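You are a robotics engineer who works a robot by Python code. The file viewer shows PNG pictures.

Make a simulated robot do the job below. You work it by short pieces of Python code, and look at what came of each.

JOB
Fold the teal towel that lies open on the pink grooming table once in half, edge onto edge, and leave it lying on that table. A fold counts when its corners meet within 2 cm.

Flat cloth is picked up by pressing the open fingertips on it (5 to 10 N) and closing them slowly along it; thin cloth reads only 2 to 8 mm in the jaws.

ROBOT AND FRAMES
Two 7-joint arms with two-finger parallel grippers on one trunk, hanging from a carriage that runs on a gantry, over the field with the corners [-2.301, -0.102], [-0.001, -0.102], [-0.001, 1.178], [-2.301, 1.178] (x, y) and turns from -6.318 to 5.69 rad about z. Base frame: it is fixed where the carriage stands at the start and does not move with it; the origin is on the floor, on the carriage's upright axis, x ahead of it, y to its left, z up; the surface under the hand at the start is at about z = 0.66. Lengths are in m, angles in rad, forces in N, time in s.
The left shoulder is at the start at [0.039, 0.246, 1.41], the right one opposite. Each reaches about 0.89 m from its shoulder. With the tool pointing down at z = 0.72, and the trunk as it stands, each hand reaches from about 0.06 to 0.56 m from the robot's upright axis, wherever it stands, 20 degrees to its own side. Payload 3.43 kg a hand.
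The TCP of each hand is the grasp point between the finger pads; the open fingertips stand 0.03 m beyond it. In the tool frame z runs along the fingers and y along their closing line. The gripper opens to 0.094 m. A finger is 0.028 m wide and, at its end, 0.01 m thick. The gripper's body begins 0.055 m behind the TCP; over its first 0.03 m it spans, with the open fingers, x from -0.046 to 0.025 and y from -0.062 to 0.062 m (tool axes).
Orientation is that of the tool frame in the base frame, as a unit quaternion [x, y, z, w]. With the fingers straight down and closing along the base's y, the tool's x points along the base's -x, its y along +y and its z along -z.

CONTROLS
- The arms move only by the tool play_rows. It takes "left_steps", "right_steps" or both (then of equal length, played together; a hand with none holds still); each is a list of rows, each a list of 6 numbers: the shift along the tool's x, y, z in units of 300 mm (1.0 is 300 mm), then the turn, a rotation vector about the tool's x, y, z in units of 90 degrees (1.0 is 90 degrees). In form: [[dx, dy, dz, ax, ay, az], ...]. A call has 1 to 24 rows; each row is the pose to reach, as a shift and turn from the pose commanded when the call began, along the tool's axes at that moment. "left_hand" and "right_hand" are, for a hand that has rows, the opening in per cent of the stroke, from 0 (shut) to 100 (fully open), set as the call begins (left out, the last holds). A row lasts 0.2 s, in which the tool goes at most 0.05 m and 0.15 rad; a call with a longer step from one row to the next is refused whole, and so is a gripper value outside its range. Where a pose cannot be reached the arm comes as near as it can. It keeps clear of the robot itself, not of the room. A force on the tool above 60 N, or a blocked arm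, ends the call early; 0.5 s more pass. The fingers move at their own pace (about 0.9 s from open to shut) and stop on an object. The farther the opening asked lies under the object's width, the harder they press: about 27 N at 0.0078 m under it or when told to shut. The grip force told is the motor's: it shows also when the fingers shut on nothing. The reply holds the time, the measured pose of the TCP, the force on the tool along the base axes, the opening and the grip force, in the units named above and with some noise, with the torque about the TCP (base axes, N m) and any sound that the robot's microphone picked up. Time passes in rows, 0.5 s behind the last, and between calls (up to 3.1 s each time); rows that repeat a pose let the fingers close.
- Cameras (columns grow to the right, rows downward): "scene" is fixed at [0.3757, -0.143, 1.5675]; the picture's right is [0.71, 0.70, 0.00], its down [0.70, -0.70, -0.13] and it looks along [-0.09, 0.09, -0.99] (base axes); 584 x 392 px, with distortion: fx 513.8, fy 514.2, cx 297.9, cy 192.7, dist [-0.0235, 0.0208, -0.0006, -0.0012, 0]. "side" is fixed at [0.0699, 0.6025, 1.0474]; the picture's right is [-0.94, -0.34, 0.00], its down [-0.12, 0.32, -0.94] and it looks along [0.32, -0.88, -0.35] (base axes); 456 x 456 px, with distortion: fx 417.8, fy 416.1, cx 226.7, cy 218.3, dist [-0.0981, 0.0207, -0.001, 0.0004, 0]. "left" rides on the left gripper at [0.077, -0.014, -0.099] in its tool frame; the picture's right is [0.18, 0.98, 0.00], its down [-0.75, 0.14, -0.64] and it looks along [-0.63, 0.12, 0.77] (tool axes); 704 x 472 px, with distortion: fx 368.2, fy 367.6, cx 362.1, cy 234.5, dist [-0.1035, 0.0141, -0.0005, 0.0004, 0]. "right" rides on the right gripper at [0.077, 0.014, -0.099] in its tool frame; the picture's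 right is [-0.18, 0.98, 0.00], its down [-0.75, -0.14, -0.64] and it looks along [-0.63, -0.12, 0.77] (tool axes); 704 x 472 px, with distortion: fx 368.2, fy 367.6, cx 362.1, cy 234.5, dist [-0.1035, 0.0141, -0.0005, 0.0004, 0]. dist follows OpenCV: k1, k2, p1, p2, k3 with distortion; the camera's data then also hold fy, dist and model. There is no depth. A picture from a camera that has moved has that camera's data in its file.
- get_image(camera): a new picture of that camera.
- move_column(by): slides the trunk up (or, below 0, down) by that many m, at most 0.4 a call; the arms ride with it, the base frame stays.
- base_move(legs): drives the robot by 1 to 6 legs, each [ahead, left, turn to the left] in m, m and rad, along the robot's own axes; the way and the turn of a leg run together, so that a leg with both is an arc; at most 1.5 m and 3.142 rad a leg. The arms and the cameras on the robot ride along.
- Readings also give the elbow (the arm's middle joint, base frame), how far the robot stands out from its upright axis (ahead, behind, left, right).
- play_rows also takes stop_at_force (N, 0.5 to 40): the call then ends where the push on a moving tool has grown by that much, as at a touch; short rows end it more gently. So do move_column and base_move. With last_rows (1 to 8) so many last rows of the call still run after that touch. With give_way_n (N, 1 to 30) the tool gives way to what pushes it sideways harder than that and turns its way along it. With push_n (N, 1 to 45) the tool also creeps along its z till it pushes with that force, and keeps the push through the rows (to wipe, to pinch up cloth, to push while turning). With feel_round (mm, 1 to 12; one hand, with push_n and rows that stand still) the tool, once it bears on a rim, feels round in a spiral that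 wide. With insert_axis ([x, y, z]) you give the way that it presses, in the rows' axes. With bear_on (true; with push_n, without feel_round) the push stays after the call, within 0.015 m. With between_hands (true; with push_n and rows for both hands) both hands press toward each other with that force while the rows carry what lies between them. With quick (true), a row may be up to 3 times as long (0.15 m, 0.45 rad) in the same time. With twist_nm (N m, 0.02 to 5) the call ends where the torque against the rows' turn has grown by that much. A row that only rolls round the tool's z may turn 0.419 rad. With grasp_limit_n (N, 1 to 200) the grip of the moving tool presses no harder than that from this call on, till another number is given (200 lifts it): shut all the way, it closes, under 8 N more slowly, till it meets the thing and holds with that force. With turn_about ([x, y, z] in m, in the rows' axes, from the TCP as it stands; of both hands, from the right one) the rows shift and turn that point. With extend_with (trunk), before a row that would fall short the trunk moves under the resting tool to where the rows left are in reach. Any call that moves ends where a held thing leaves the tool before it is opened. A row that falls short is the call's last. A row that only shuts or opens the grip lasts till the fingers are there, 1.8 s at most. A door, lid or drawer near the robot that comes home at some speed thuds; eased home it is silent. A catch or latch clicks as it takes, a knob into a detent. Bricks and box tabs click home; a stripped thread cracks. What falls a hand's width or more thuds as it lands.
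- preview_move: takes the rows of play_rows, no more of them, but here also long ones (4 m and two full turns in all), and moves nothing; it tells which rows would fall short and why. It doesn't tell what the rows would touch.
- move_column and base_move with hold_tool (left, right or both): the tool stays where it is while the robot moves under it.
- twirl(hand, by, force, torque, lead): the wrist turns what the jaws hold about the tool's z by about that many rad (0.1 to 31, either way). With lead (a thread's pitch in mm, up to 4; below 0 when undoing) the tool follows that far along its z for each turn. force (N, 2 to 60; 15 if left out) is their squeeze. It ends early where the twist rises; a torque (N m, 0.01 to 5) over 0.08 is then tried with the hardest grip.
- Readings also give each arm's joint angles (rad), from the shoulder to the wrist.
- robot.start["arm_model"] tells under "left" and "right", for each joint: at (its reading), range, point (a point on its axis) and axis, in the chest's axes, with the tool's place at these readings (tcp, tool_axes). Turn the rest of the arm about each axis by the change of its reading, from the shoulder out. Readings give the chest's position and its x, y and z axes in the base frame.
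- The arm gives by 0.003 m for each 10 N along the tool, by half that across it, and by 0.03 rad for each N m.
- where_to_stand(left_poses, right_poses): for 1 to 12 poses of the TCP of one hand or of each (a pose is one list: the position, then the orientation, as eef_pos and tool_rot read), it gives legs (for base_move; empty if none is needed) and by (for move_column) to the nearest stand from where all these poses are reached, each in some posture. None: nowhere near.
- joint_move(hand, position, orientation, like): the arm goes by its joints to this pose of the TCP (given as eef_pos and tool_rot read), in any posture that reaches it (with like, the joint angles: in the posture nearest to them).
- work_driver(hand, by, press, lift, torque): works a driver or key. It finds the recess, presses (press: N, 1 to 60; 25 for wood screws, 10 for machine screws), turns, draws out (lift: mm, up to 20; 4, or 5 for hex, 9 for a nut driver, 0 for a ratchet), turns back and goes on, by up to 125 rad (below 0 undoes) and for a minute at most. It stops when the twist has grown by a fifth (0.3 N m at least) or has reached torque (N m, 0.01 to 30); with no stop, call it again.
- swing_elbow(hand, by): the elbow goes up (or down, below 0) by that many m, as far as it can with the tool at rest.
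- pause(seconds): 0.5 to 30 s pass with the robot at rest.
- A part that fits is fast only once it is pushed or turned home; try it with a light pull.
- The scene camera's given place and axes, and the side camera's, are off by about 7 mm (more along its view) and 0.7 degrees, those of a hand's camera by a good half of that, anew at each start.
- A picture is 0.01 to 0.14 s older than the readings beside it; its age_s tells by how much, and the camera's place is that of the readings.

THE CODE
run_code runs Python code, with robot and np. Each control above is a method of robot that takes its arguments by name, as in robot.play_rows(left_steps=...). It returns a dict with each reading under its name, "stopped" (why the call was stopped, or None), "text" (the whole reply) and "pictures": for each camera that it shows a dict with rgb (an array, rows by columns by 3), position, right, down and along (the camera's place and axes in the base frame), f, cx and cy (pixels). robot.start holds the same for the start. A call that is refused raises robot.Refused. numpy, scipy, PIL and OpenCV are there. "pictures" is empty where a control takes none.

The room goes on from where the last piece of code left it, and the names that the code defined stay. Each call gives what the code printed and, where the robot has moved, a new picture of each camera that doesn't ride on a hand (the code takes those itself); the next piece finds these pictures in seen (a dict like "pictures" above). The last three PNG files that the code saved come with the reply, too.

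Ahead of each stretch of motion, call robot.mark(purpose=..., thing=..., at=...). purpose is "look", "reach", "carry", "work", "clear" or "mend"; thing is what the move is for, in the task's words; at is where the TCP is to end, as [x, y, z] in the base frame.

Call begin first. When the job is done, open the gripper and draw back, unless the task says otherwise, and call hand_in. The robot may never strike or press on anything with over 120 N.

Request:
begin()

```text
The code runs in /workdir/runs/start0.
time_s: 0.0
left_eef_pos: [0.3886, 0.0481, 0.8866]
left_tool_rot: [0.0, 1.0, -0.001, 0.0]
left_force: [-0.3, -0.1, 0.4]
left_wrist_torque: [0.02, 0.0, 0.01]
left_width: 0.0941
left_grip_force: 0.1
left_joint angles: [0.019, -0.016, -0.503, 1.644, -0.04, -1.669, 0.543]
left_elbow: [0.0732, 0.2286, 1.0712]
right_eef_pos: [0.4021, -0.3553, 0.9019]
right_tool_rot: [0.0, 1.0, 0.001, 0.0]
right_force: [-0.1, -0.4, 0.5]
right_wrist_torque: [-0.02, 0.0, -0.01]
right_width: 0.0941
right_grip_force: 0.1
right_joint angles: [-0.042, -0.005, 0.278, 1.759, 0.051, -1.719, -0.326]
right_elbow: [0.0556, -0.2535, 1.0706]
trunk travel left (down, up): [-0.563, 0.218]
robot x, y, heading: [-0.0003, 0.0019, -0.001]
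stands out: [0.452, 0.094, 0.312, 0.418]
chest position: [-0.0002, 0.0002, 1.4107]
chest axes: [[1.0, 0.0, 0.0], [0.0, 1.0, 0.0], [0.0, 0.0, 1.0]]
at 0 s; pictures: scene, side
```

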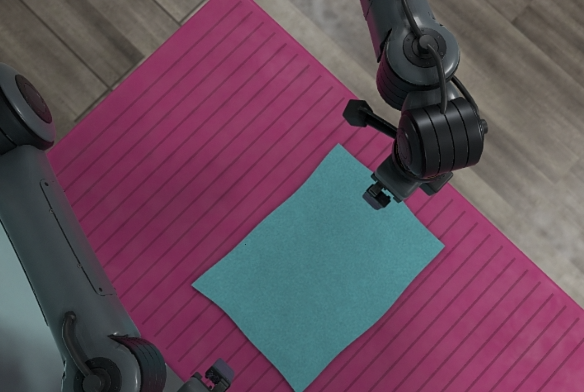

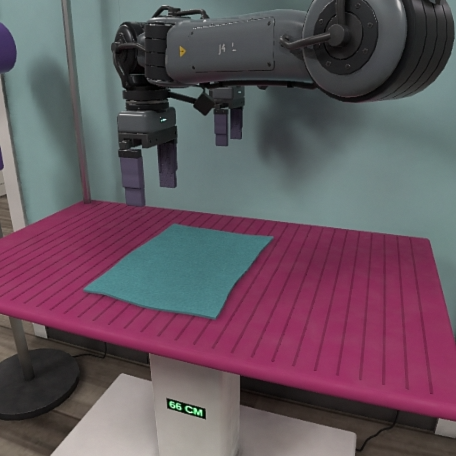

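```python
import cv2, json
from PIL import Image
print(robot.start.keys())
for k,v in robot.start.items():
    if k not in('pictures','text'): print(k, v)
P={}
for c in ['scene','side','left','right']:
    r=robot.get_image(camera=c)
    p=r['pictures'][c]; P[c]=p
    print(c,{k:v for k,v in p.items() if k!='rgb'})
    Image.fromarray(p['rgb']).save(f'{c}0.png')
Image.fromarray(P['scene']['rgb']).resize((1168,784),Image.LANCZOS).save('scene0x2.png')
Image.fromarray(P['left']['rgb']).save('left0.png')
Image.fromarray(P['right']['rgb']).save('right0.png')
```

```text
dict_keys(['stopped', 'text', 'time_s', 'left_eef_pos', 'left_tool_rot', 'left_force', 'left_wrist_torque', 'left_width', 'left_grip_force', 'left_joint angles', 'left_elbow', 'right_eef_pos', 'right_tool_rot', 'right_force', 'right_wrist_torque', 'right_width', 'right_grip_force', 'right_joint angles', 'right_elbow', 'trunk travel left (down, up)', 'robot x, y, heading', 'stands out', 'chest position', 'chest axes', 'pictures', 'arm_model'])
stopped None
time_s 0.0
left_eef_pos [0.3886, 0.0481, 0.8866]
left_tool_rot [0.0, 1.0, -0.001, 0.0]
left_force [-0.3, -0.1, 0.4]
left_wrist_torque [0.02, 0.0, 0.01]
left_width 0.0941
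left_grip_force 0.1
left_joint angles [0.019, -0.016, -0.503, 1.644, -0.04, -1.669, 0.543]
left_elbow [0.0732, 0.2286, 1.0712]
right_eef_pos [0.4021, -0.3553, 0.9019]
right_tool_rot [0.0, 1.0, 0.001, 0.0]
right_force [-0.1, -0.4, 0.5]
right_wrist_torque [-0.02, 0.0, -0.01]
right_width 0.0941
right_grip_force 0.1
right_joint angles [-0.042, -0.005, 0.278, 1.759, 0.051, -1.719, -0.326]
right_elbow [0.0556, -0.2535, 1.0706]
trunk travel left (down, up) [-0.563, 0.218]
robot x, y, heading [-0.0003, 0.0019, -0.001]
stands out [0.452, 0.094, 0.312, 0.418]
chest position [-0.0002, 0.0002, 1.4107]
chest axes [[1.0, 0.0, 0.0], [0.0, 1.0, 0.0], [0.0, 0.0, 1.0]]
arm_model {'left': {'at': [0.01902, -0.01501, -0.50318, 1.64393, -0.03997, -1.66819, 0.54332], 'range': [[-1.15192, 2.96706], [-0.40143, 2.56563], [-2.56563, 2.56563], [0.03491, 2.51327], [-1.46608, 1.46608], [-2.00713, 2.00713], [-3.00197, 3.00197]], 'point': [[0.04, 0.1732, 0.0], [0.04, 0.2462, 0.0], [0.0419, 0.2447, -0.1016], [0.0738, 0.226, -0.3379], [0.3233, 0.0887, -0.3416], [0.3899, 0.0485, -0.334], [0.3899, 0.0485, -0.389]], 'axis': [[0.0, -1.0, 0.0], [0.9998, 0.0, 0.0191], [-0.0191, 0.015, 0.9997], [-0.4824, -0.876, 0.0039], [-0.0831, 0.0502, 0.9953], [-0.5168, -0.8561, 0.0], [0.0001, 0.0, 1.0]], 'slides': [False, False, False, False, False, False, False], 'tcp': [0.3898, 0.0485, -0.524], 'tool_axes': [[-1.0, -0.0001, 0.0001], [-0.0001, 1.0, 0.0], [-0.0001, 0.0, -1.0]]}, 'right': {'at': [-0.04119, -0.00506, 0.27698, 1.75929, 0.05044, -1.71845, -0.32673], 'range': [[-1.15192, 2.96706], [-0.40143, 2.56563], [-2.56563, 2.56563], [0.03491, 2.51327], [-1.46608, 1.46608], [-2.00713, 2.00713], [-3.00197, 3.00197]], 'point': [[0.04, -0.1732, 0.0], [0.04, -0.2462, 0.0], [0.0358, -0.2457, -0.1015], [0.0561, -0.253, -0.3398],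 [0.3298, -0.3308, -0.3291], [0.4031, -0.3556, -0.3176], [0.4031, -0.3556, -0.3726]], 'axis': [[0.0, -1.0, 0.0], [-0.9992, 0.0, 0.0411], [-0.0411, 0.0051, -0.9991], [-0.2735, -0.9618, 0.0064], [0.1397, -0.0463, -0.9891], [-0.3212, -0.947, -0.001], [0.0004, 0.0009, -1.0]], 'slides': [False, False, False, False, False, False, False], 'tcp': [0.4031, -0.3554, -0.5076], 'tool_axes': [[-1.0, 0.0002, -0.0004], [0.0002, 1.0, 0.0009], [0.0004, 0.0009, -1.0]]}}
scene {'position': array([ 0.3757, -0.143 ,  1.5675]), 'right': array([0.7094, 0.7048, 0.    ]), 'down': array([ 0.6991, -0.7036, -0.1269]), 'along': array([-0.0895,  0.09  , -0.9919]), 'f': 513.8, 'cx': 297.9, 'cy': 192.7, 'fy': 514.2, 'dist': array([-0.0235,  0.0208, -0.0006, -0.0012,  0.    ]), 'model': 'radial', 'age_s': 0.058}
side {'position': array([0.0699, 0.6025, 1.0474]), 'right': array([-0.9407, -0.3394,  0.    ]), 'down': array([-0.1172,  0.3248, -0.9385]), 'along': array([ 0.3185, -0.8828, -0.3453]), 'f': 417.8, 'cx': 226.7, 'cy': 218.3, 'fy': 416.1, 'dist': array([-0.0981,  0.0207, -0.001 ,  0.0004,  0.    ]), 'model': 'radial', 'age_s': 0.064}
left {'position': array([0.3123, 0.0336, 0.9857]), 'right': array([-1.830e-01,  9.831e-01,  7.000e-04]), 'down': array([0.7539, 0.1399, 0.6418]), 'along': array([ 0.6308,  0.1181, -0.7669]), 'f': 368.2, 'cx': 362.1, 'cy': 234.5, 'fy': 367.6, 'dist': array([-0.1035,  0.0141, -0.0005,  0.0004,  0.    ]), 'model': 'radial', 'age_s': 0.035}
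right {'position': array([ 0.3248, -0.3409,  1.0022]), 'right': array([ 1.847e-01,  9.828e-01, -4.000e-04]), 'down': array([ 0.7538, -0.1414,  0.6417]), 'along': array([ 0.6305, -0.1188, -0.7669]), 'f': 368.2, 'cx': 362.1, 'cy': 234.5, 'fy': 367.6, 'dist': array([-0.1035,  0.0141, -0.0005,  0.0004,  0.    ]), 'model': 'radial', 'age_s': 0.053}
at 0 s; pictures: scene0x2.png, left0.png, right0.png
```

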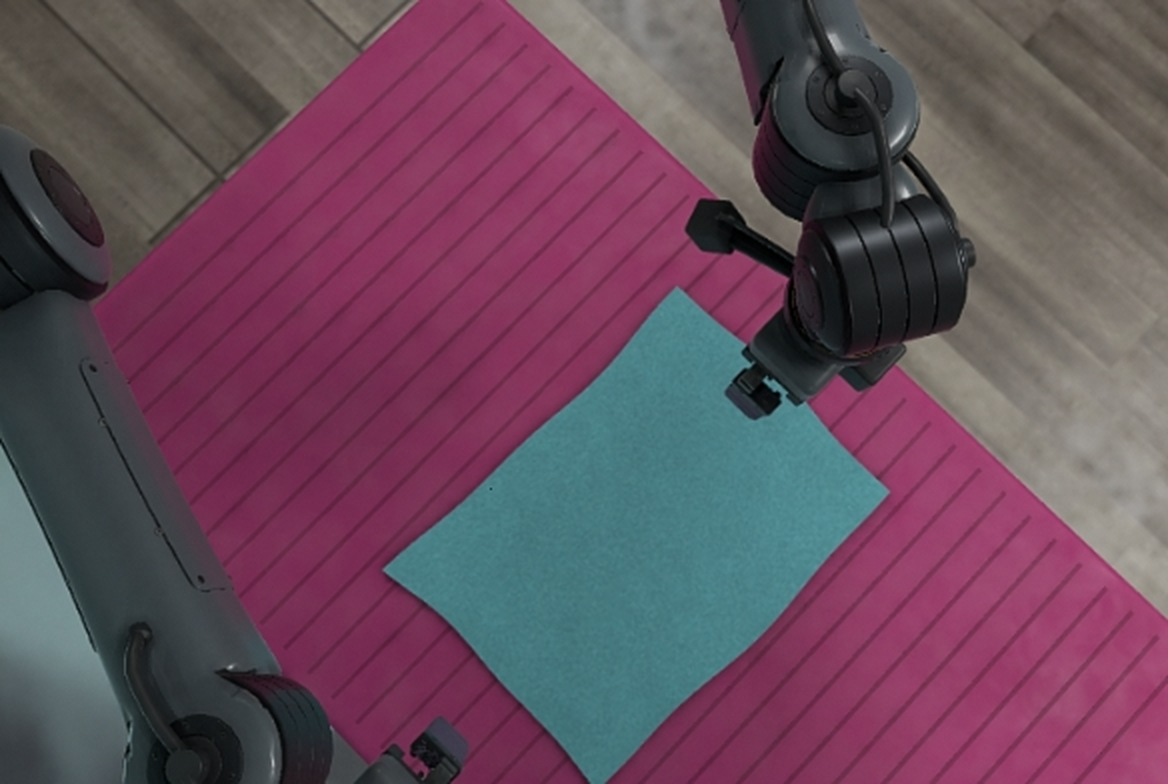

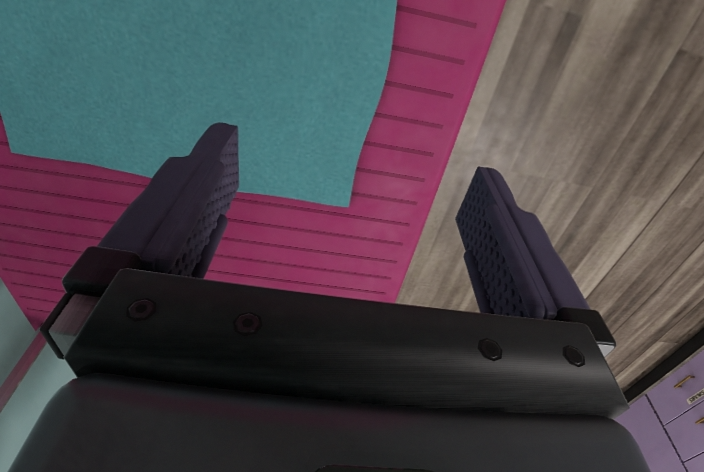

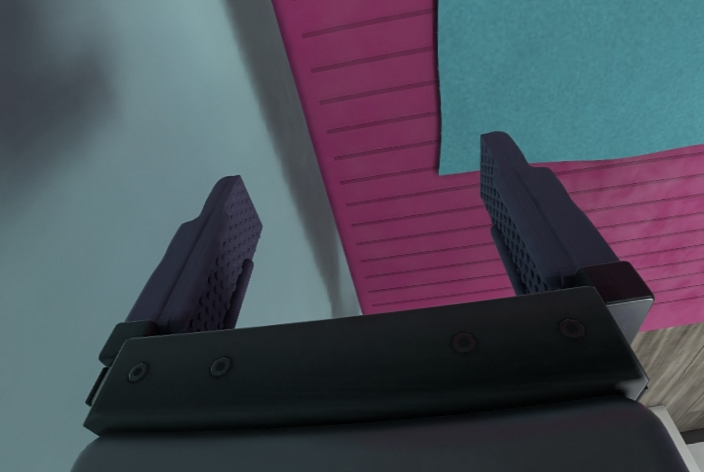

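```python
from scipy.spatial.transform import Rotation as Rot
def KD(p):
    K=np.array([[p['f'],0,p['cx']],[0,p.get('fy',p['f']),p['cy']],[0,0,1.]])
    return K,np.array(p.get('dist',np.zeros(5)),float)
def Rm(p): return np.stack([p['right'],p['down'],p['along']],1)
def rays(p,uv):
    K,D=KD(p)
    n=cv2.undistortPointsIter(np.array(uv,float).reshape(-1,1,2),K,D,None,None,(3,50,1e-9)).reshape(-1,2)
    d=np.c_[n,np.ones(len(n))]@Rm(p).T
    return d/np.linalg.norm(d,axis=1)[:,None]
def onz(p,uv,z):
    d=rays(p,uv); o=np.array(p['position'])
    return o+d*((z-o[2])/d[:,2])[:,None]
def proj(p,X):
    K,D=KD(p)
    Xc=(np.array(X,float).reshape(-1,3)-p['position'])@Rm(p)
    return cv2.projectPoints(Xc,np.zeros(3),np.zeros(3),K,D)[0].reshape(-1,2)
def tri(obs):
    A=np.zeros((3,3));b=np.zeros(3)
    for p,uv in obs:
        d=rays(p,[uv])[0];M=np.eye(3)-np.outer(d,d);A+=M;b+=M@p['position']
    X=np.linalg.solve(A,b)
    return X,[np.round(proj(p,X)[0]-uv,1) for p,uv in obs]
def ortho(p,z=0.662,x0=0.1,x1=0.7,y0=-0.45,y1=0.2,res=0.001):
    # picture: up = +x, left = +y
    xs=np.arange(x1,x0,-res); ys=np.arange(y1,y0,-res)
    X,Y=np.meshgrid(xs,ys,indexing='ij')
    W=np.stack([X,Y,np.full_like(X,z)],-1).reshape(-1,3)
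    uv=proj(p,W).astype(np.float32)
    c=(W-p['position'])@Rm(p)
    bad=(c[:,2]<0.01)|(np.hypot(c[:,0],c[:,1])>1.6*c[:,2])
    uv[bad]=-10
    uv=uv.reshape(X.shape+(2,))
    im=cv2.remap(p['rgb'],uv[...,0],uv[...,1],cv2.INTER_LINEAR)
    for x in np.arange(np.ceil(x0*10)/10,x1,0.1):
        r=int(round((x1-x)/res)); cv2.line(im,(0,r),(12,r),(255,255,0),1); cv2.putText(im,f'{x:.1f}',(14,r+4),0,0.35,(255,255,0))
    for y in np.arange(np.ceil(y0*10)/10,y1,0.1):
        cc=int(round((y1-y)/res)); cv2.line(im,(cc,0),(cc,12),(255,255,0),1); cv2.putText(im,f'{y:.1f}',(cc-10,24),0,0.35,(255,255,0))
    return im
print('scene',onz(P['scene'],[(339,143.5),(444.5,246),(192,285),(299,394)],0.662))
print('side',onz(P['side'],[(219,318),(84,290),(273,237),(175,224)],0.662))
print('left',onz(P['left'],[(349,207),(12,152)],0.662))
print('right',onz(P['right'],[(440,175)],0.662))
print(tri([(P['scene'],(444.5,246)),(P['side'],(84,290)),(P['left'],(349,207))]))
print(tri([(P['scene'],(339,143.5)),(P['side'],(219,317))]))
print(tri([(P['scene'],(192,285)),(P['side'],(273,237))]))
print(tri([(P['right'],(440,175)),(P['side'],(175,224)),(P['left'],(12,152))]))
o=[ortho(P[c]) for c in ['scene','side','left','right']]
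Image.fromarray(np.vstack([np.hstack(o[:2]),np.hstack(o[2:])])).save('ortho.png')
Image.fromarray(P['side']['rgb']).resize((1368,1368),Image.LANCZOS).save('side0x3.png')
```

```text
scene [[ 0.28362088  0.05456101  0.662     ]
 [ 0.54351111  0.05390718  0.662     ]
 [ 0.2773981  -0.30532541  0.662     ]
 [ 0.53815043 -0.30368316  0.662     ]]
side [[ 0.27736121  0.06435327  0.662     ]
 [ 0.54196503  0.06689939  0.662     ]
 [ 0.27757708 -0.29831536  0.662     ]
 [ 0.53632127 -0.29729068  0.662     ]]
left [[ 0.54302267  0.062446    0.662     ]
 [ 0.53442942 -0.30139833  0.662     ]]
right [[ 0.53831205 -0.2965501   0.662     ]]
(array([0.54641629, 0.05949988, 0.65645861]), [array([ 2.4, -1. ]), array([0.9, 0.3]), array([-3. , -0.9])])
(array([0.28207495, 0.05521668, 0.65710897]), [array([-0.6, -0.2]), array([-0.7,  0. ])])
(array([ 0.2781374 , -0.30548573,  0.65922937]), [array([0.5, 0.3]), array([ 0.5, -0.1])])
(array([ 0.53528849, -0.29768357,  0.66356491]), [array([-1. , -1.5]), array([ 0.4, -0.6]), array([2.5, 1.8])])
at 0 s; pictures: ortho.png, side0x3.png
```

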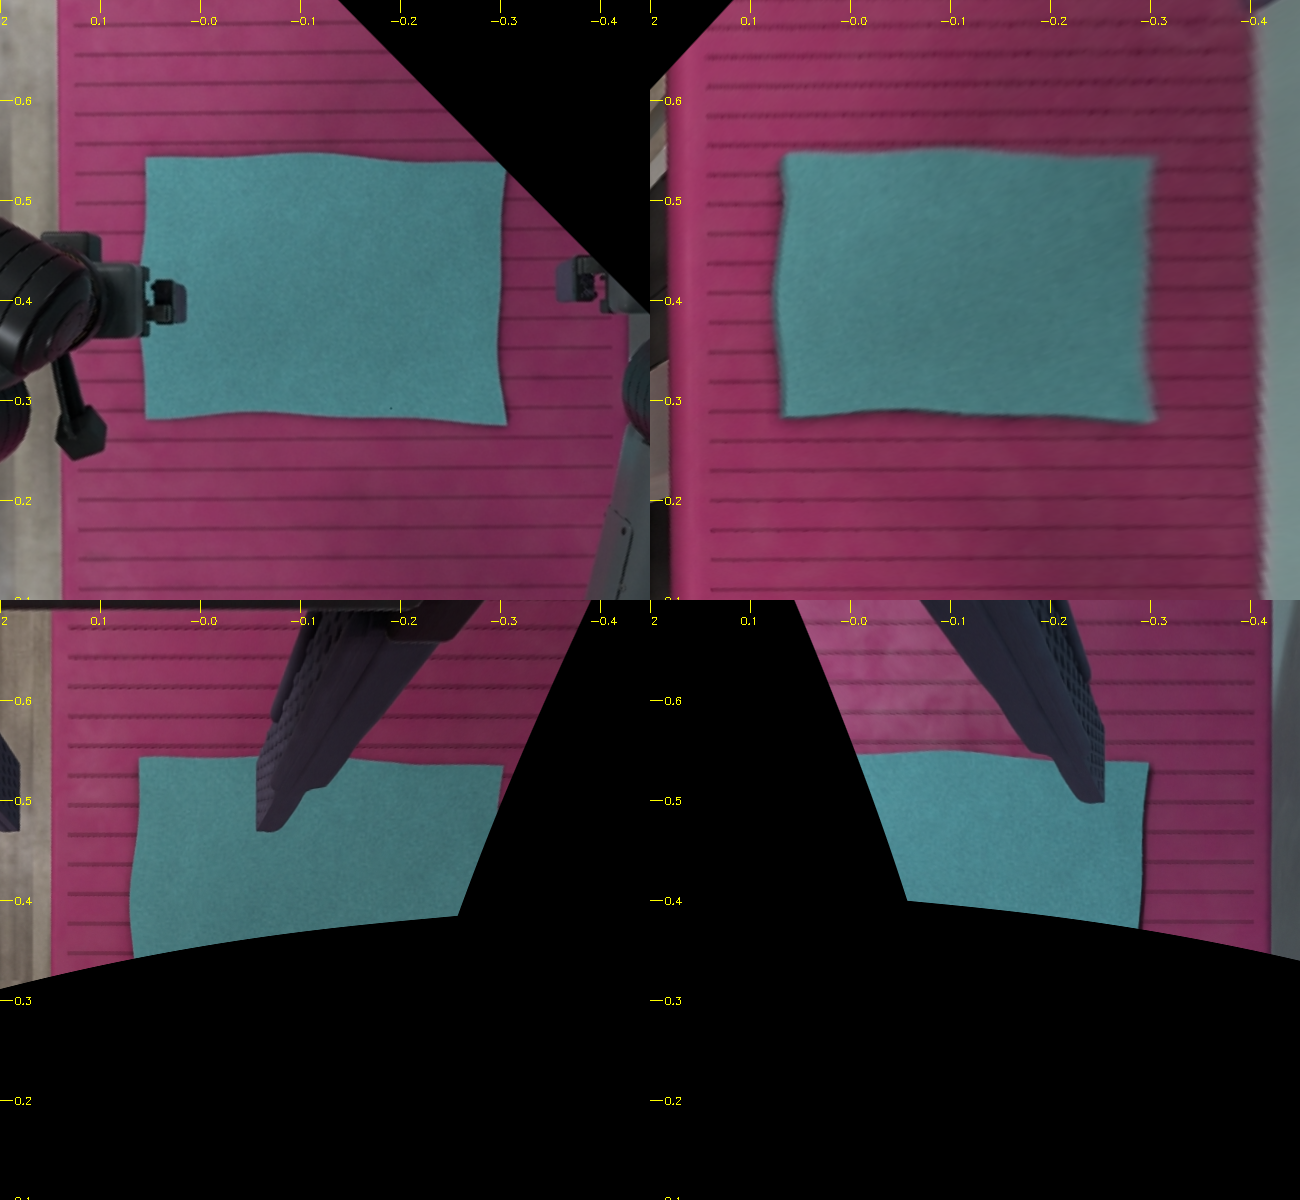

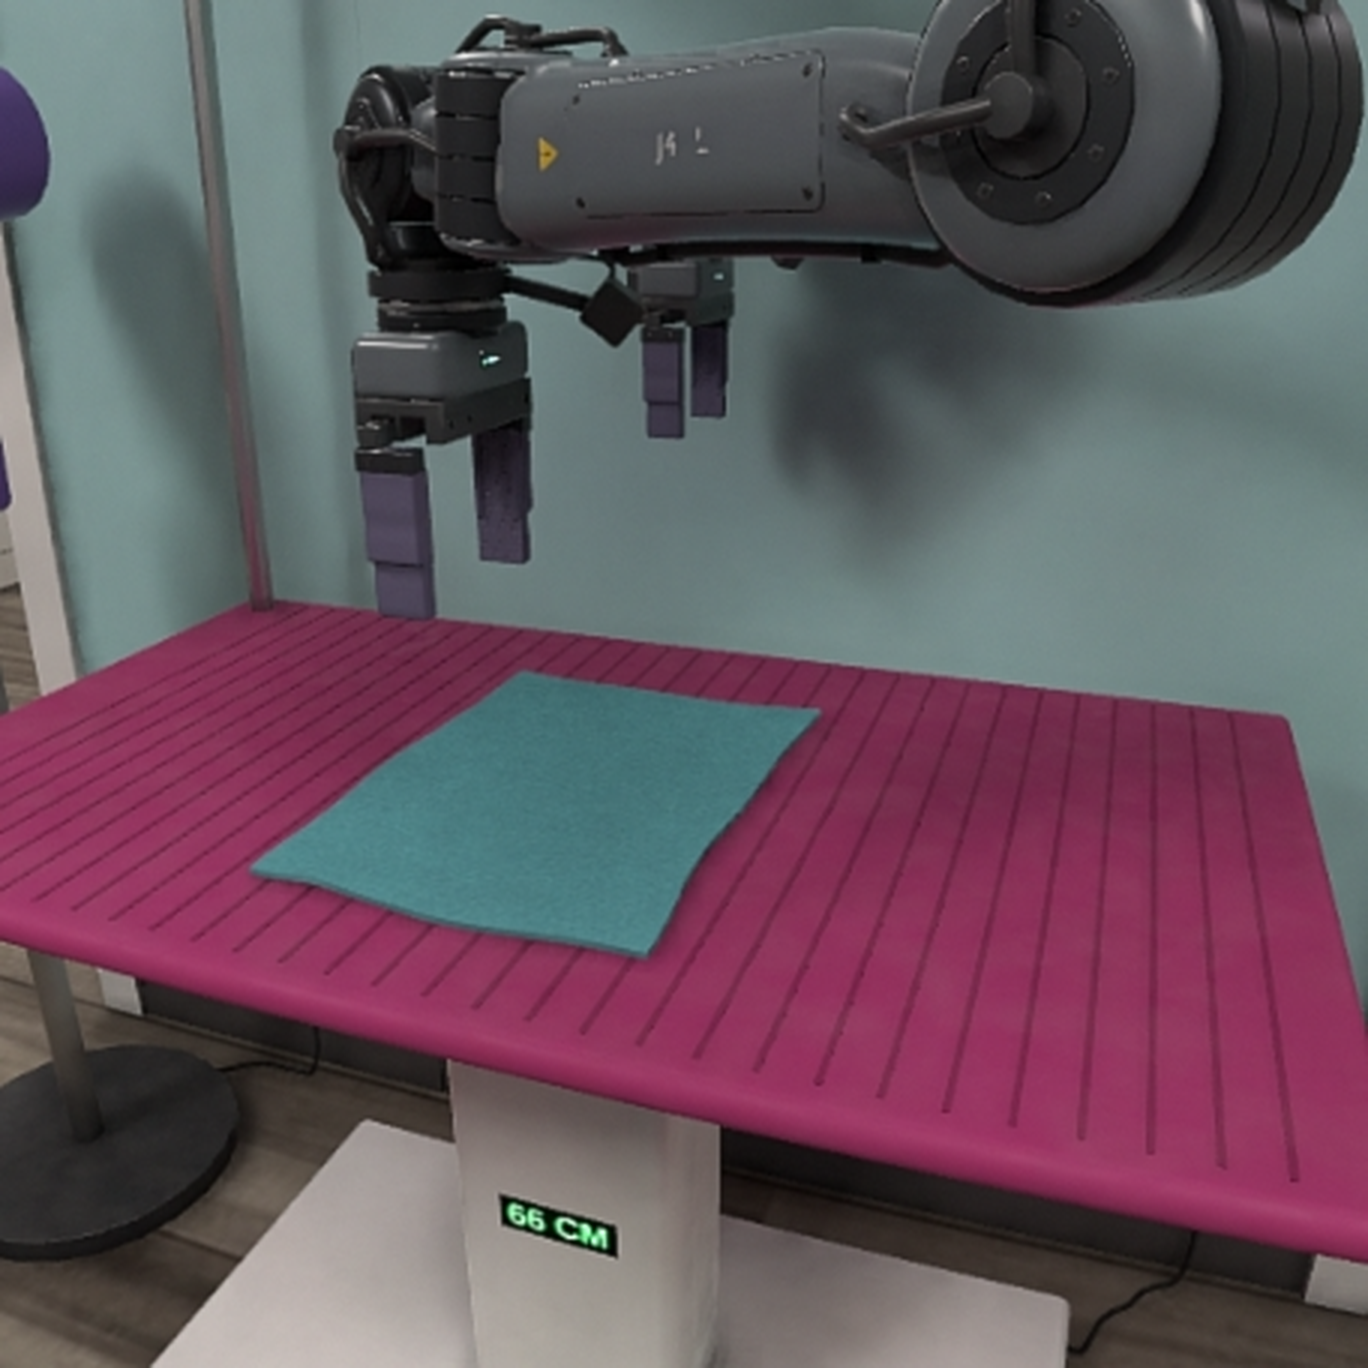

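```python
def avg(c,n=6):
    ps=[robot.get_image(camera=c)['pictures'][c] for _ in range(n)]
    p=dict(ps[-1]); p['rgb']=np.mean([q['rgb'].astype(float) for q in ps],0).round().astype(np.uint8)
    for k in('position','right','down','along'): p[k]=np.mean([q[k] for q in ps],0)
    return p
P0={c:avg(c) for c in ['scene','side','left','right']}
a=Image.fromarray(P0['left']['rgb'][0:230,0:440]).resize((1320,690),Image.BICUBIC)
b=Image.fromarray(P0['right']['rgb'][0:230,264:704]).resize((1320,690),Image.BICUBIC)
Image.fromarray(np.vstack([np.array(a),np.array(b)])).save('zoom.png')
Image.fromarray(P0['side']['rgb'][210:330,70:290]).resize((1320,720),Image.BICUBIC).save('zoomside.png')
def Rdown(yaw,tilt=0):
    # tool pointing down, turned by yaw about base z, then fingertips tilted toward +x by tilt
    return Rot.from_euler('y',-tilt)*Rot.from_euler('z',yaw)*Rot.from_quat([0,1,0,0])
print(Rdown(np.pi/2).as_matrix().round(2)); print(Rdown(np.pi/2,0.8).as_matrix().round(2))
for yl,yr in [(np.pi/2,-np.pi/2),(-np.pi/2,np.pi/2)]:
    L=[[0.52,0.04,0.69,*Rdown(yl).as_quat()],[0.41,0.04,0.80,*Rdown(yl,0.4).as_quat()],[0.30,0.04,0.70,*Rdown(yl,0.9).as_quat()]]
    R=[[0.515,-0.28,0.69,*Rdown(yr).as_quat()],[0.41,-0.28,0.80,*Rdown(yr,0.4).as_quat()],[0.30,-0.28,0.70,*Rdown(yr,0.9).as_quat()]]
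    print(robot.where_to_stand(left_poses=[list(map(float,x)) for x in L],right_poses=[list(map(float,x)) for x in R]))
```

```text
[[-0. -1.  0.]
 [-1.  0.  0.]
 [-0.  0. -1.]]
[[-0.   -0.7   0.72]
 [-1.    0.    0.  ]
 [-0.   -0.72 -0.7 ]]
{'stopped': None, 'text': 'legs: []\nby: -0.3', 'legs': [], 'by': -0.3, 'pictures': {}}
{'stopped': None, 'text': 'legs: []\nby: -0.3', 'legs': [], 'by': -0.3, 'pictures': {}}
at 0 s; pictures: scene, side, zoom.png, zoomside.png
```

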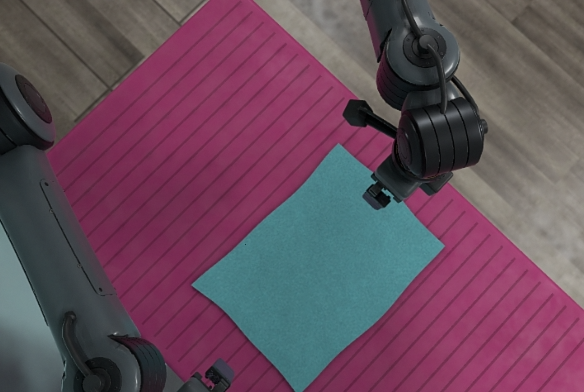

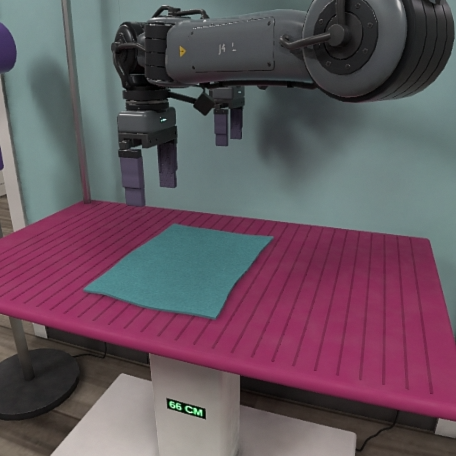

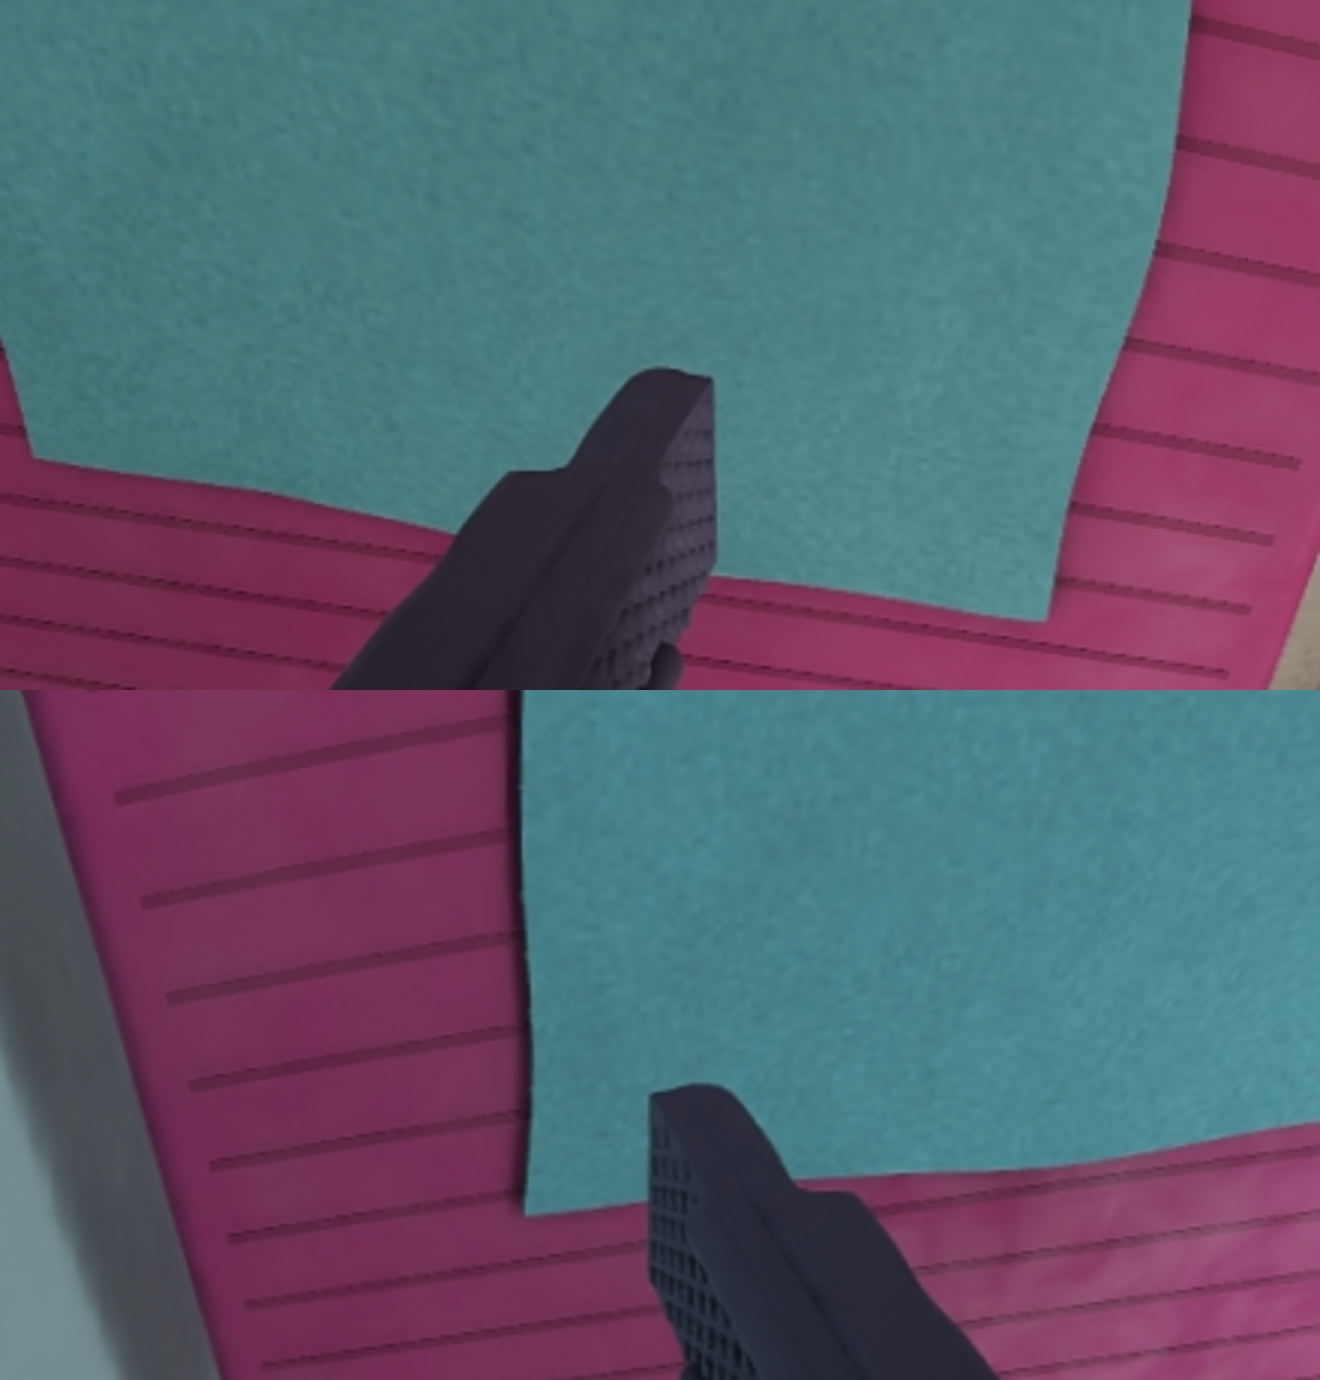

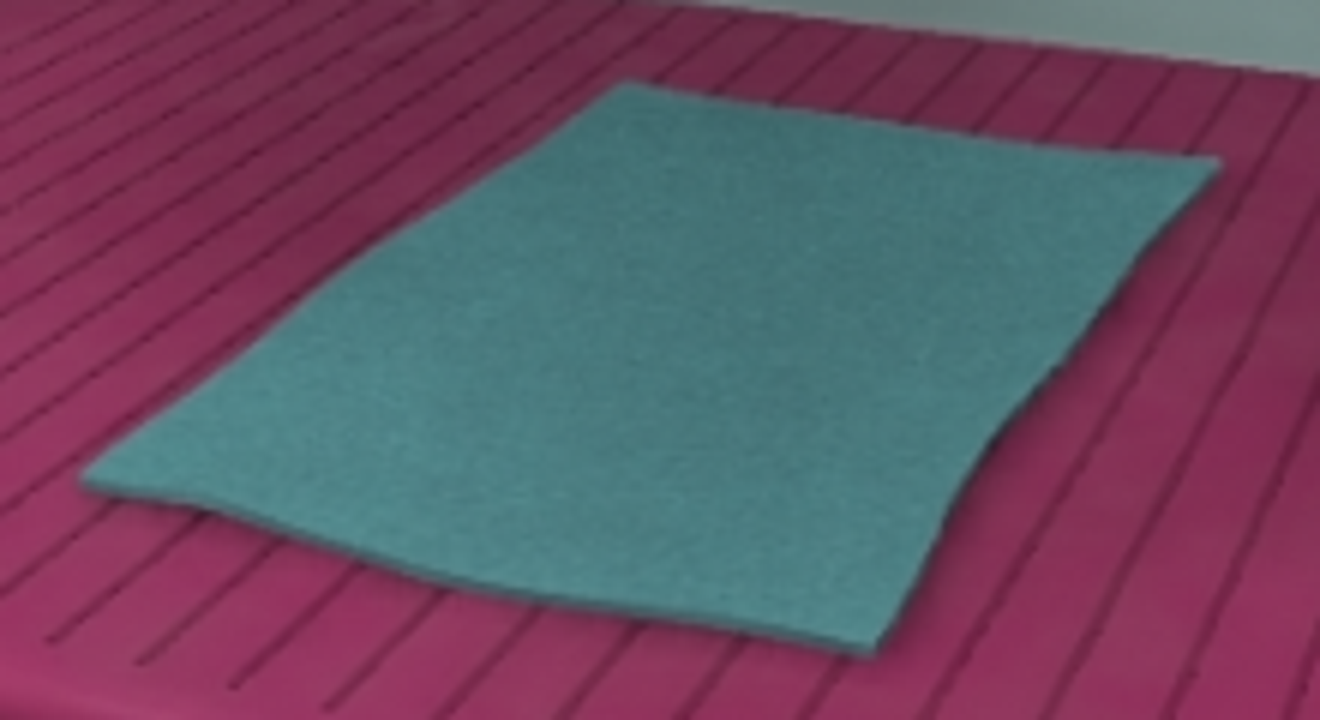

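```python
from scipy.optimize import least_squares
AM=robot.start['arm_model']
def fk(h,q,chest):
    m=AM[h]; R=np.eye(3); t=np.zeros(3); pts=[]
    for i in range(7):
        p=np.array(m['point'][i]); a=np.array(m['axis'][i]); a/=np.linalg.norm(a)
        pts.append(R@p+t+chest)
        Ri=Rot.from_rotvec(a*(q[i]-m['at'][i])).as_matrix()
        t=R@(p-Ri@p)+t; R=R@Ri
    return R@np.array(m['tcp'])+t+chest, R@np.array(m['tool_axes']).T, np.array(pts)
def ik(h,pos,R,q0,chest):
    m=AM[h]; lo,hi=np.array(m['range']).T
    def f(q):
        p,Rq,_=fk(h,q,chest)
        return np.r_[(p-pos)*10,Rot.from_matrix(R.as_matrix().T@Rq).as_rotvec(),0.01*(q-q0)]
    s=least_squares(f,np.clip(q0,lo+.03,hi-.03),bounds=(lo+.02,hi-.02))
    return s.x,np.linalg.norm(s.fun[:3])/10
for dz in(-0.12,-0.16,-0.2):
    ch=np.array([0,0,1.41+dz])
    for h,y,yaw in(('left',0.04,np.pi/2),('right',-0.28,-np.pi/2),('left',0.04,-np.pi/2),('right',-0.28,np.pi/2)):
        q=np.array(AM[h]['at'])
        for pos,ya,t in(([0.45,y,0.73],yaw/2,0),([0.52,y,0.69],yaw,0),([0.41,y,0.80],yaw,0.4),([0.30,y,0.70],yaw,0.9),([0.22,y,0.76],yaw,0.9)):
            q,e=ik(h,np.array(pos),Rdown(ya,t),q,ch)
            if pos[0] in(0.52,0.30): print(dz,h,round(yaw,1),pos,q.round(2),round(e,4),fk(h,q,ch)[2][3].round(2))
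# towel outline
def contour(p,z=0.663,res=0.0005):
    im=ortho(p,z,0.24,0.58,-0.34,0.10,res).astype(float)
    return im
for c in ['scene','left','right']:
    im=contour(P0[c]); s=im[...,1]-im[...,0]
    if c=='scene':
        rows=[]
        for j in range(100,790):
            col=s[520:650,j]; k=np.where(col<-20)[0][0]; rows.append(520+k-1+(col[k-1]+20)/(col[k-1]-col[k]))
        near=0.58-np.array(rows)*0.0005
    if c=='left':
        cols=[]
        for i in range(90,440):
            r=s[i,20:200]; k=np.where(r>-10)[0][0]; cols.append(20+k-1+(-10-r[k-1])/(r[k]-r[k-1]))
        le=0.10-np.array(cols)*0.0005
im=np.full((800,1400,3),255,np.uint8)
for k,(v,o) in enumerate(((near,200),(le,600))):
    pts=np.c_[np.arange(len(v))*2,o+(v-v.mean())*25000].astype(np.int32); cv2.polylines(im,[pts],False,(0,0,0))
for x in range(0,1400,40): cv2.line(im,(x,390),(x,410),(255,0,0))
Image.fromarray(im).save('edges.png')
```

```text
-0.12 left 1.6 [0.52, 0.04, 0.69] [ 0.44 -0.29 -0.26  0.78  0.47 -1.26  1.49] 0.0 [0.21 0.14 1.01]
-0.12 left 1.6 [0.3, 0.04, 0.7] [-0.12  0.25 -1.29  1.51  1.1  -0.51  1.93] 0.0 [0.01 0.3  0.96]
-0.12 right -1.6 [0.52, -0.28, 0.69] [ 0.39 -0.12  0.16  0.99  0.68 -1.3   0.8 ] 0.0 [ 0.2  -0.21  0.99]
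-0.12 right -1.6 [0.3, -0.28, 0.7] [-0.64 -0.24  0.35  1.78 -0.35 -0.23  1.41] 0.0 [-0.14 -0.18  1.01]
-0.12 left -1.6 [0.52, 0.04, 0.69] [ 0.55 -0.08 -0.5   0.74 -0.59 -1.22 -0.54] 0.0 [0.24 0.2  1.02]
-0.12 left -1.6 [0.3, 0.04, 0.7] [-0.09  0.26 -1.32  1.5   1.12 -0.53 -1.19] 0.0 [0.02 0.3  0.96]
-0.12 right 1.6 [0.52, -0.28, 0.69] [ 0.34  0.12  0.02  1.03 -0.51 -1.35 -1.13] 0.0 [ 0.18 -0.29  0.98]
-0.12 right 1.6 [0.3, -0.28, 0.7] [-0.69 -0.08  0.19  1.79 -0.19 -0.2  -1.61] 0.0 [-0.15 -0.22  1.01]
-0.16 left 1.6 [0.52, 0.04, 0.69] [ 0.4  -0.25 -0.35  0.97  0.53 -1.41  1.47] 0.0 [0.19 0.15 0.96]
-0.16 left 1.6 [0.3, 0.04, 0.7] [-0.    0.31 -1.46  1.64  1.27 -0.66  1.88] 0.0 [0.04 0.32 0.92]
-0.16 right -1.6 [0.52, -0.28, 0.69] [ 0.34 -0.06  0.04  1.15  0.71 -1.47  0.85] 0.0 [ 0.18 -0.23  0.94]
-0.16 right -1.6 [0.3, -0.28, 0.7] [-0.76  0.01  0.1   1.94 -0.11 -0.28  1.62] 0.0 [-0.17 -0.25  0.98]
-0.16 left -1.6 [0.52, 0.04, 0.69] [ 0.49 -0.09 -0.4   0.94 -0.65 -1.38 -0.53] 0.0 [0.22 0.2  0.97]
-0.16 left -1.6 [0.3, 0.04, 0.7] [ 1.01  0.11 -2.44  1.77 -0.21 -1.61  1.07] 0.0 [0.31 0.26 1.05]
-0.16 right 1.6 [0.52, -0.28, 0.69] [ 0.3   0.08  0.1   1.19 -0.54 -1.49 -1.15] 0.0 [ 0.17 -0.28  0.94]
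-0.16 right 1.6 [0.3, -0.28, 0.7] [-0.68 -0.3   0.38  1.93 -0.41 -0.32 -1.73] 0.0 [-0.14 -0.16  0.98]
-0.2 left 1.6 [0.52, 0.04, 0.69] [ 0.39 -0.2  -0.44  1.12  0.55 -1.55  1.5 ] 0.0 [0.19 0.16 0.92]
-0.2 left 1.6 [0.3, 0.04, 0.7] [ 1.01  0.14 -2.55  1.86  1.11 -1.61  2.98] 0.0037 [0.31 0.28 1.01]
-0.2 right -1.6 [0.52, -0.28, 0.69] [ 0.31  0.01 -0.06  1.3   0.69 -1.62  0.93] 0.0 [ 0.17 -0.25  0.9 ]
-0.2 right -1.6 [0.3, -0.28, 0.7] [-0.81  0.28 -0.08  2.08  0.13 -0.37  1.79] 0.0 [-0.18 -0.34  0.96]
-0.2 left -1.6 [0.52, 0.04, 0.69] [ 0.44 -0.13 -0.3   1.09 -0.67 -1.54 -0.57] 0.0 [0.21 0.19 0.92]
-0.2 left -1.6 [0.3, 0.04, 0.7] [ 0.99  0.21 -2.25  1.89 -0.53 -1.69  1.19] 0.0 [0.31 0.29 1.01]
-0.2 right 1.6 [0.52, -0.28, 0.69] [ 0.29  0.02  0.17  1.32 -0.54 -1.62 -1.2 ] 0.0 [ 0.17 -0.26  0.89]
-0.2 right 1.6 [0.3, -0.28, 0.7] [-0.7  -0.38  0.43  2.07 -0.49 -0.42 -1.73] 0.0 [-0.14 -0.13  0.95]
at 0 s; pictures: edges.png
```

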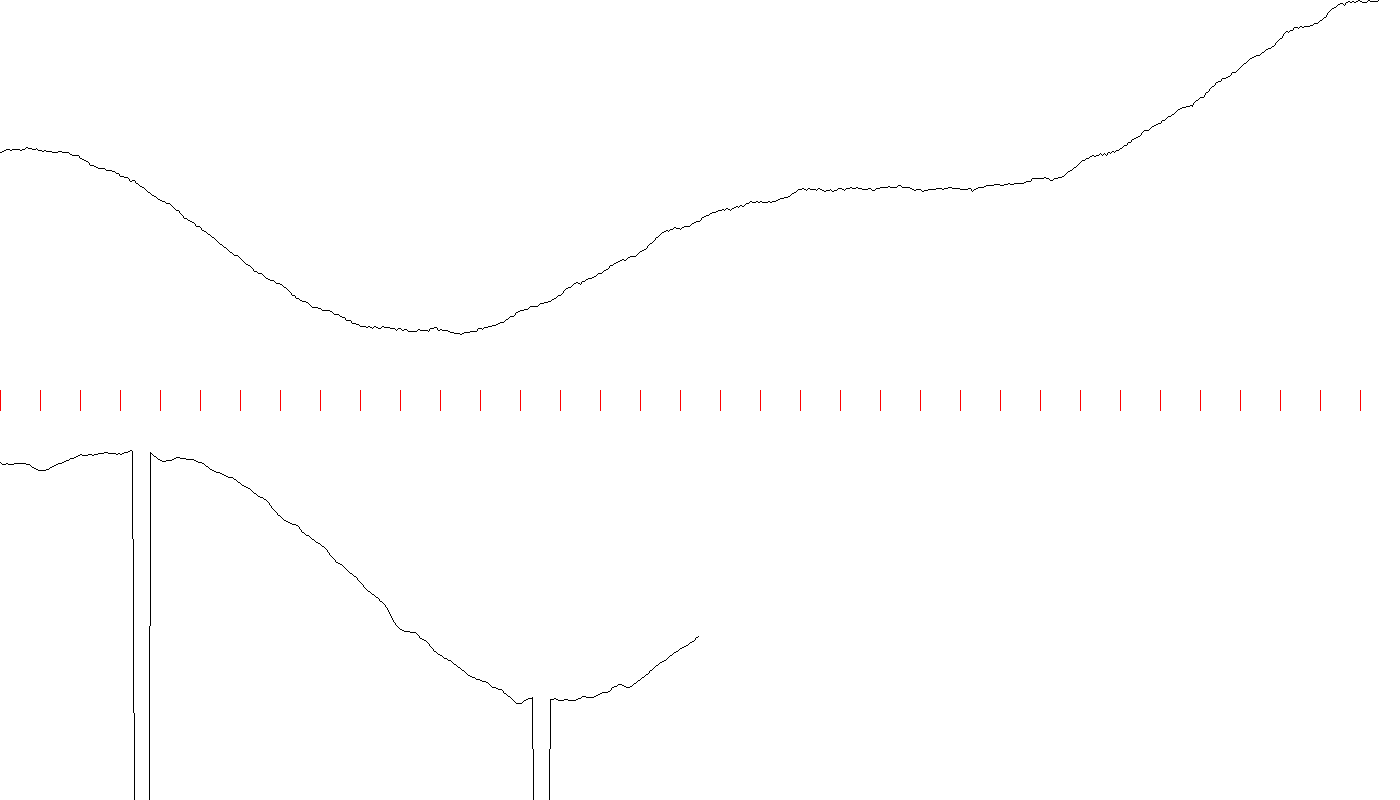

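```python
def pose(r,h): return np.array(r[h+'_eef_pos']),Rot.from_quat(r[h+'_tool_rot'])
def rows_from(p0,R0,poses):
    out=[]
    for p,R in poses:
        out.append([*map(float,R0.inv().apply(np.array(p)-p0)/0.3),*map(float,(R0.inv()*R).as_rotvec()/(np.pi/2))])
    return out
def ease(n,a=0.25):
    t=np.arange(0,n*50+1)/(n*50); v=np.minimum(1,np.minimum(t,1-t)/a); s=np.cumsum(v); s/=s[-1]
    return s[50::50]
def line(p0,R0,p1,R1,n):
    rv=(R0.inv()*R1).as_rotvec()
    return [(p0+(np.array(p1)-p0)*s,R0*Rot.from_rotvec(rv*s)) for s in ease(n)]
def show(r):
    for h in('left','right'):
        print(h,'pos',r[h+'_eef_pos'],'rot',r[h+'_tool_rot'],'F',r[h+'_force'],'T',r[h+'_wrist_torque'],'w',r[h+'_width'],'g',r[h+'_grip_force'],'elbow',r[h+'_elbow'],'q',r[h+'_joint angles'])
    print('stopped',r['stopped'],'chest',r['chest position'],'out',r['stands out'],'t',r['time_s'])
YAW={'left':-np.pi/2,'right':np.pi/2}
hov={'left':np.array([0.511,0.040,0.725]),'right':np.array([0.506,-0.279,0.725])}
robot.mark(purpose='reach',thing='teal towel, far corners',at=hov['left'].tolist())
r=robot.move_column(by=-0.12); show(r)
st={h:rows_from(*pose(r,h),line(*pose(r,h),hov[h],Rdown(YAW[h]),15)) for h in hov}
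pv=robot.preview_move(left_steps=st['left'],right_steps=st['right']); print(pv['text'])
```

```text
left pos [0.3892, 0.0486, 0.7668] rot [0.0, 1.0, -0.001, 0.0] F [0.5, 0.1, -0.3] T [0.01, -0.04, 0.03] w 0.0941 g 0.0 elbow [0.0728, 0.2262, 0.9519] q [0.019, -0.016, -0.504, 1.644, -0.035, -1.67, 0.539]
right pos [0.4016, -0.3543, 0.7836] rot [0.0, 1.0, 0.001, 0.0] F [-0.4, -0.1, 0.9] T [-0.01, 0.02, -0.02] w 0.0941 g 0.0 elbow [0.0586, -0.2525, 0.9483] q [-0.042, -0.003, 0.274, 1.761, 0.063, -1.719, -0.335]
stopped None chest [-0.0005, 0.0003, 1.2889] out [0.452, 0.094, 0.312, 0.418] t 2.0
every row is in reach
at 2 s; pictures: scene, side
```

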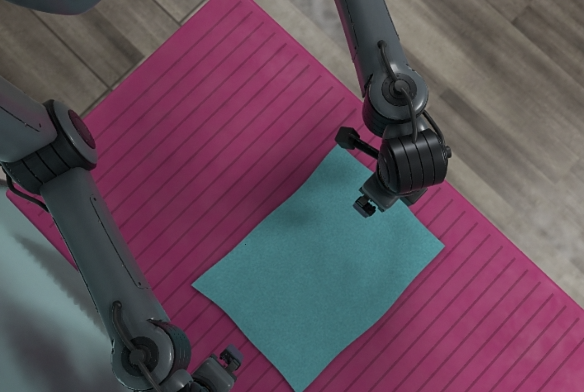

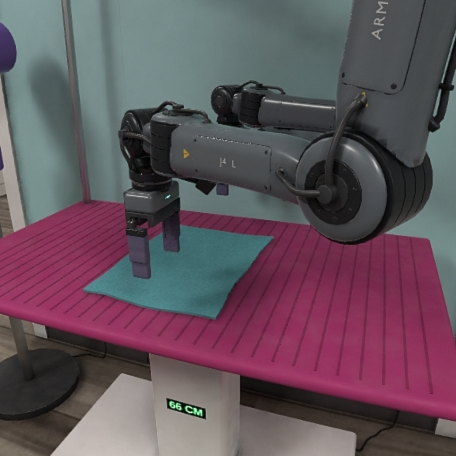

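```python
P1={c:avg(c,4) for c in ['left','right']}
r=robot.play_rows(left_steps=st['left'],right_steps=st['right'],left_hand=48,right_hand=48); show(r)
P2={c:avg(c,4) for c in ['left','right']}
Image.fromarray(np.vstack([np.hstack([P1['left']['rgb'],P1['right']['rgb']]),np.hstack([P2['left']['rgb'],P2['right']['rgb']])])).save('hands.png')
```

```text
left pos [0.5098, 0.0406, 0.7246] rot [0.707, 0.708, 0.0, 0.001] F [-0.1, -0.9, 0.0] T [-0.01, 0.02, 0.02] w 0.0452 g 0.0 elbow [0.2205, 0.2083, 1.0032] q [0.473, -0.073, -0.417, 0.956, -0.689, -1.374, -0.483]
right pos [0.5083, -0.2805, 0.7237] rot [-0.707, 0.707, 0.001, -0.003] F [-0.1, -0.5, 0.0] T [-0.02, 0.01, -0.03] w 0.045 g 0.0 elbow [0.1605, -0.2779, 0.9751] q [0.272, 0.079, 0.103, 1.216, -0.55, -1.487, -1.143]
stopped None chest [-0.0008, 0.0004, 1.2889] out [0.563, 0.094, 0.308, 0.384] t 5.4
at 5 s; pictures: scene, side, hands.png
```

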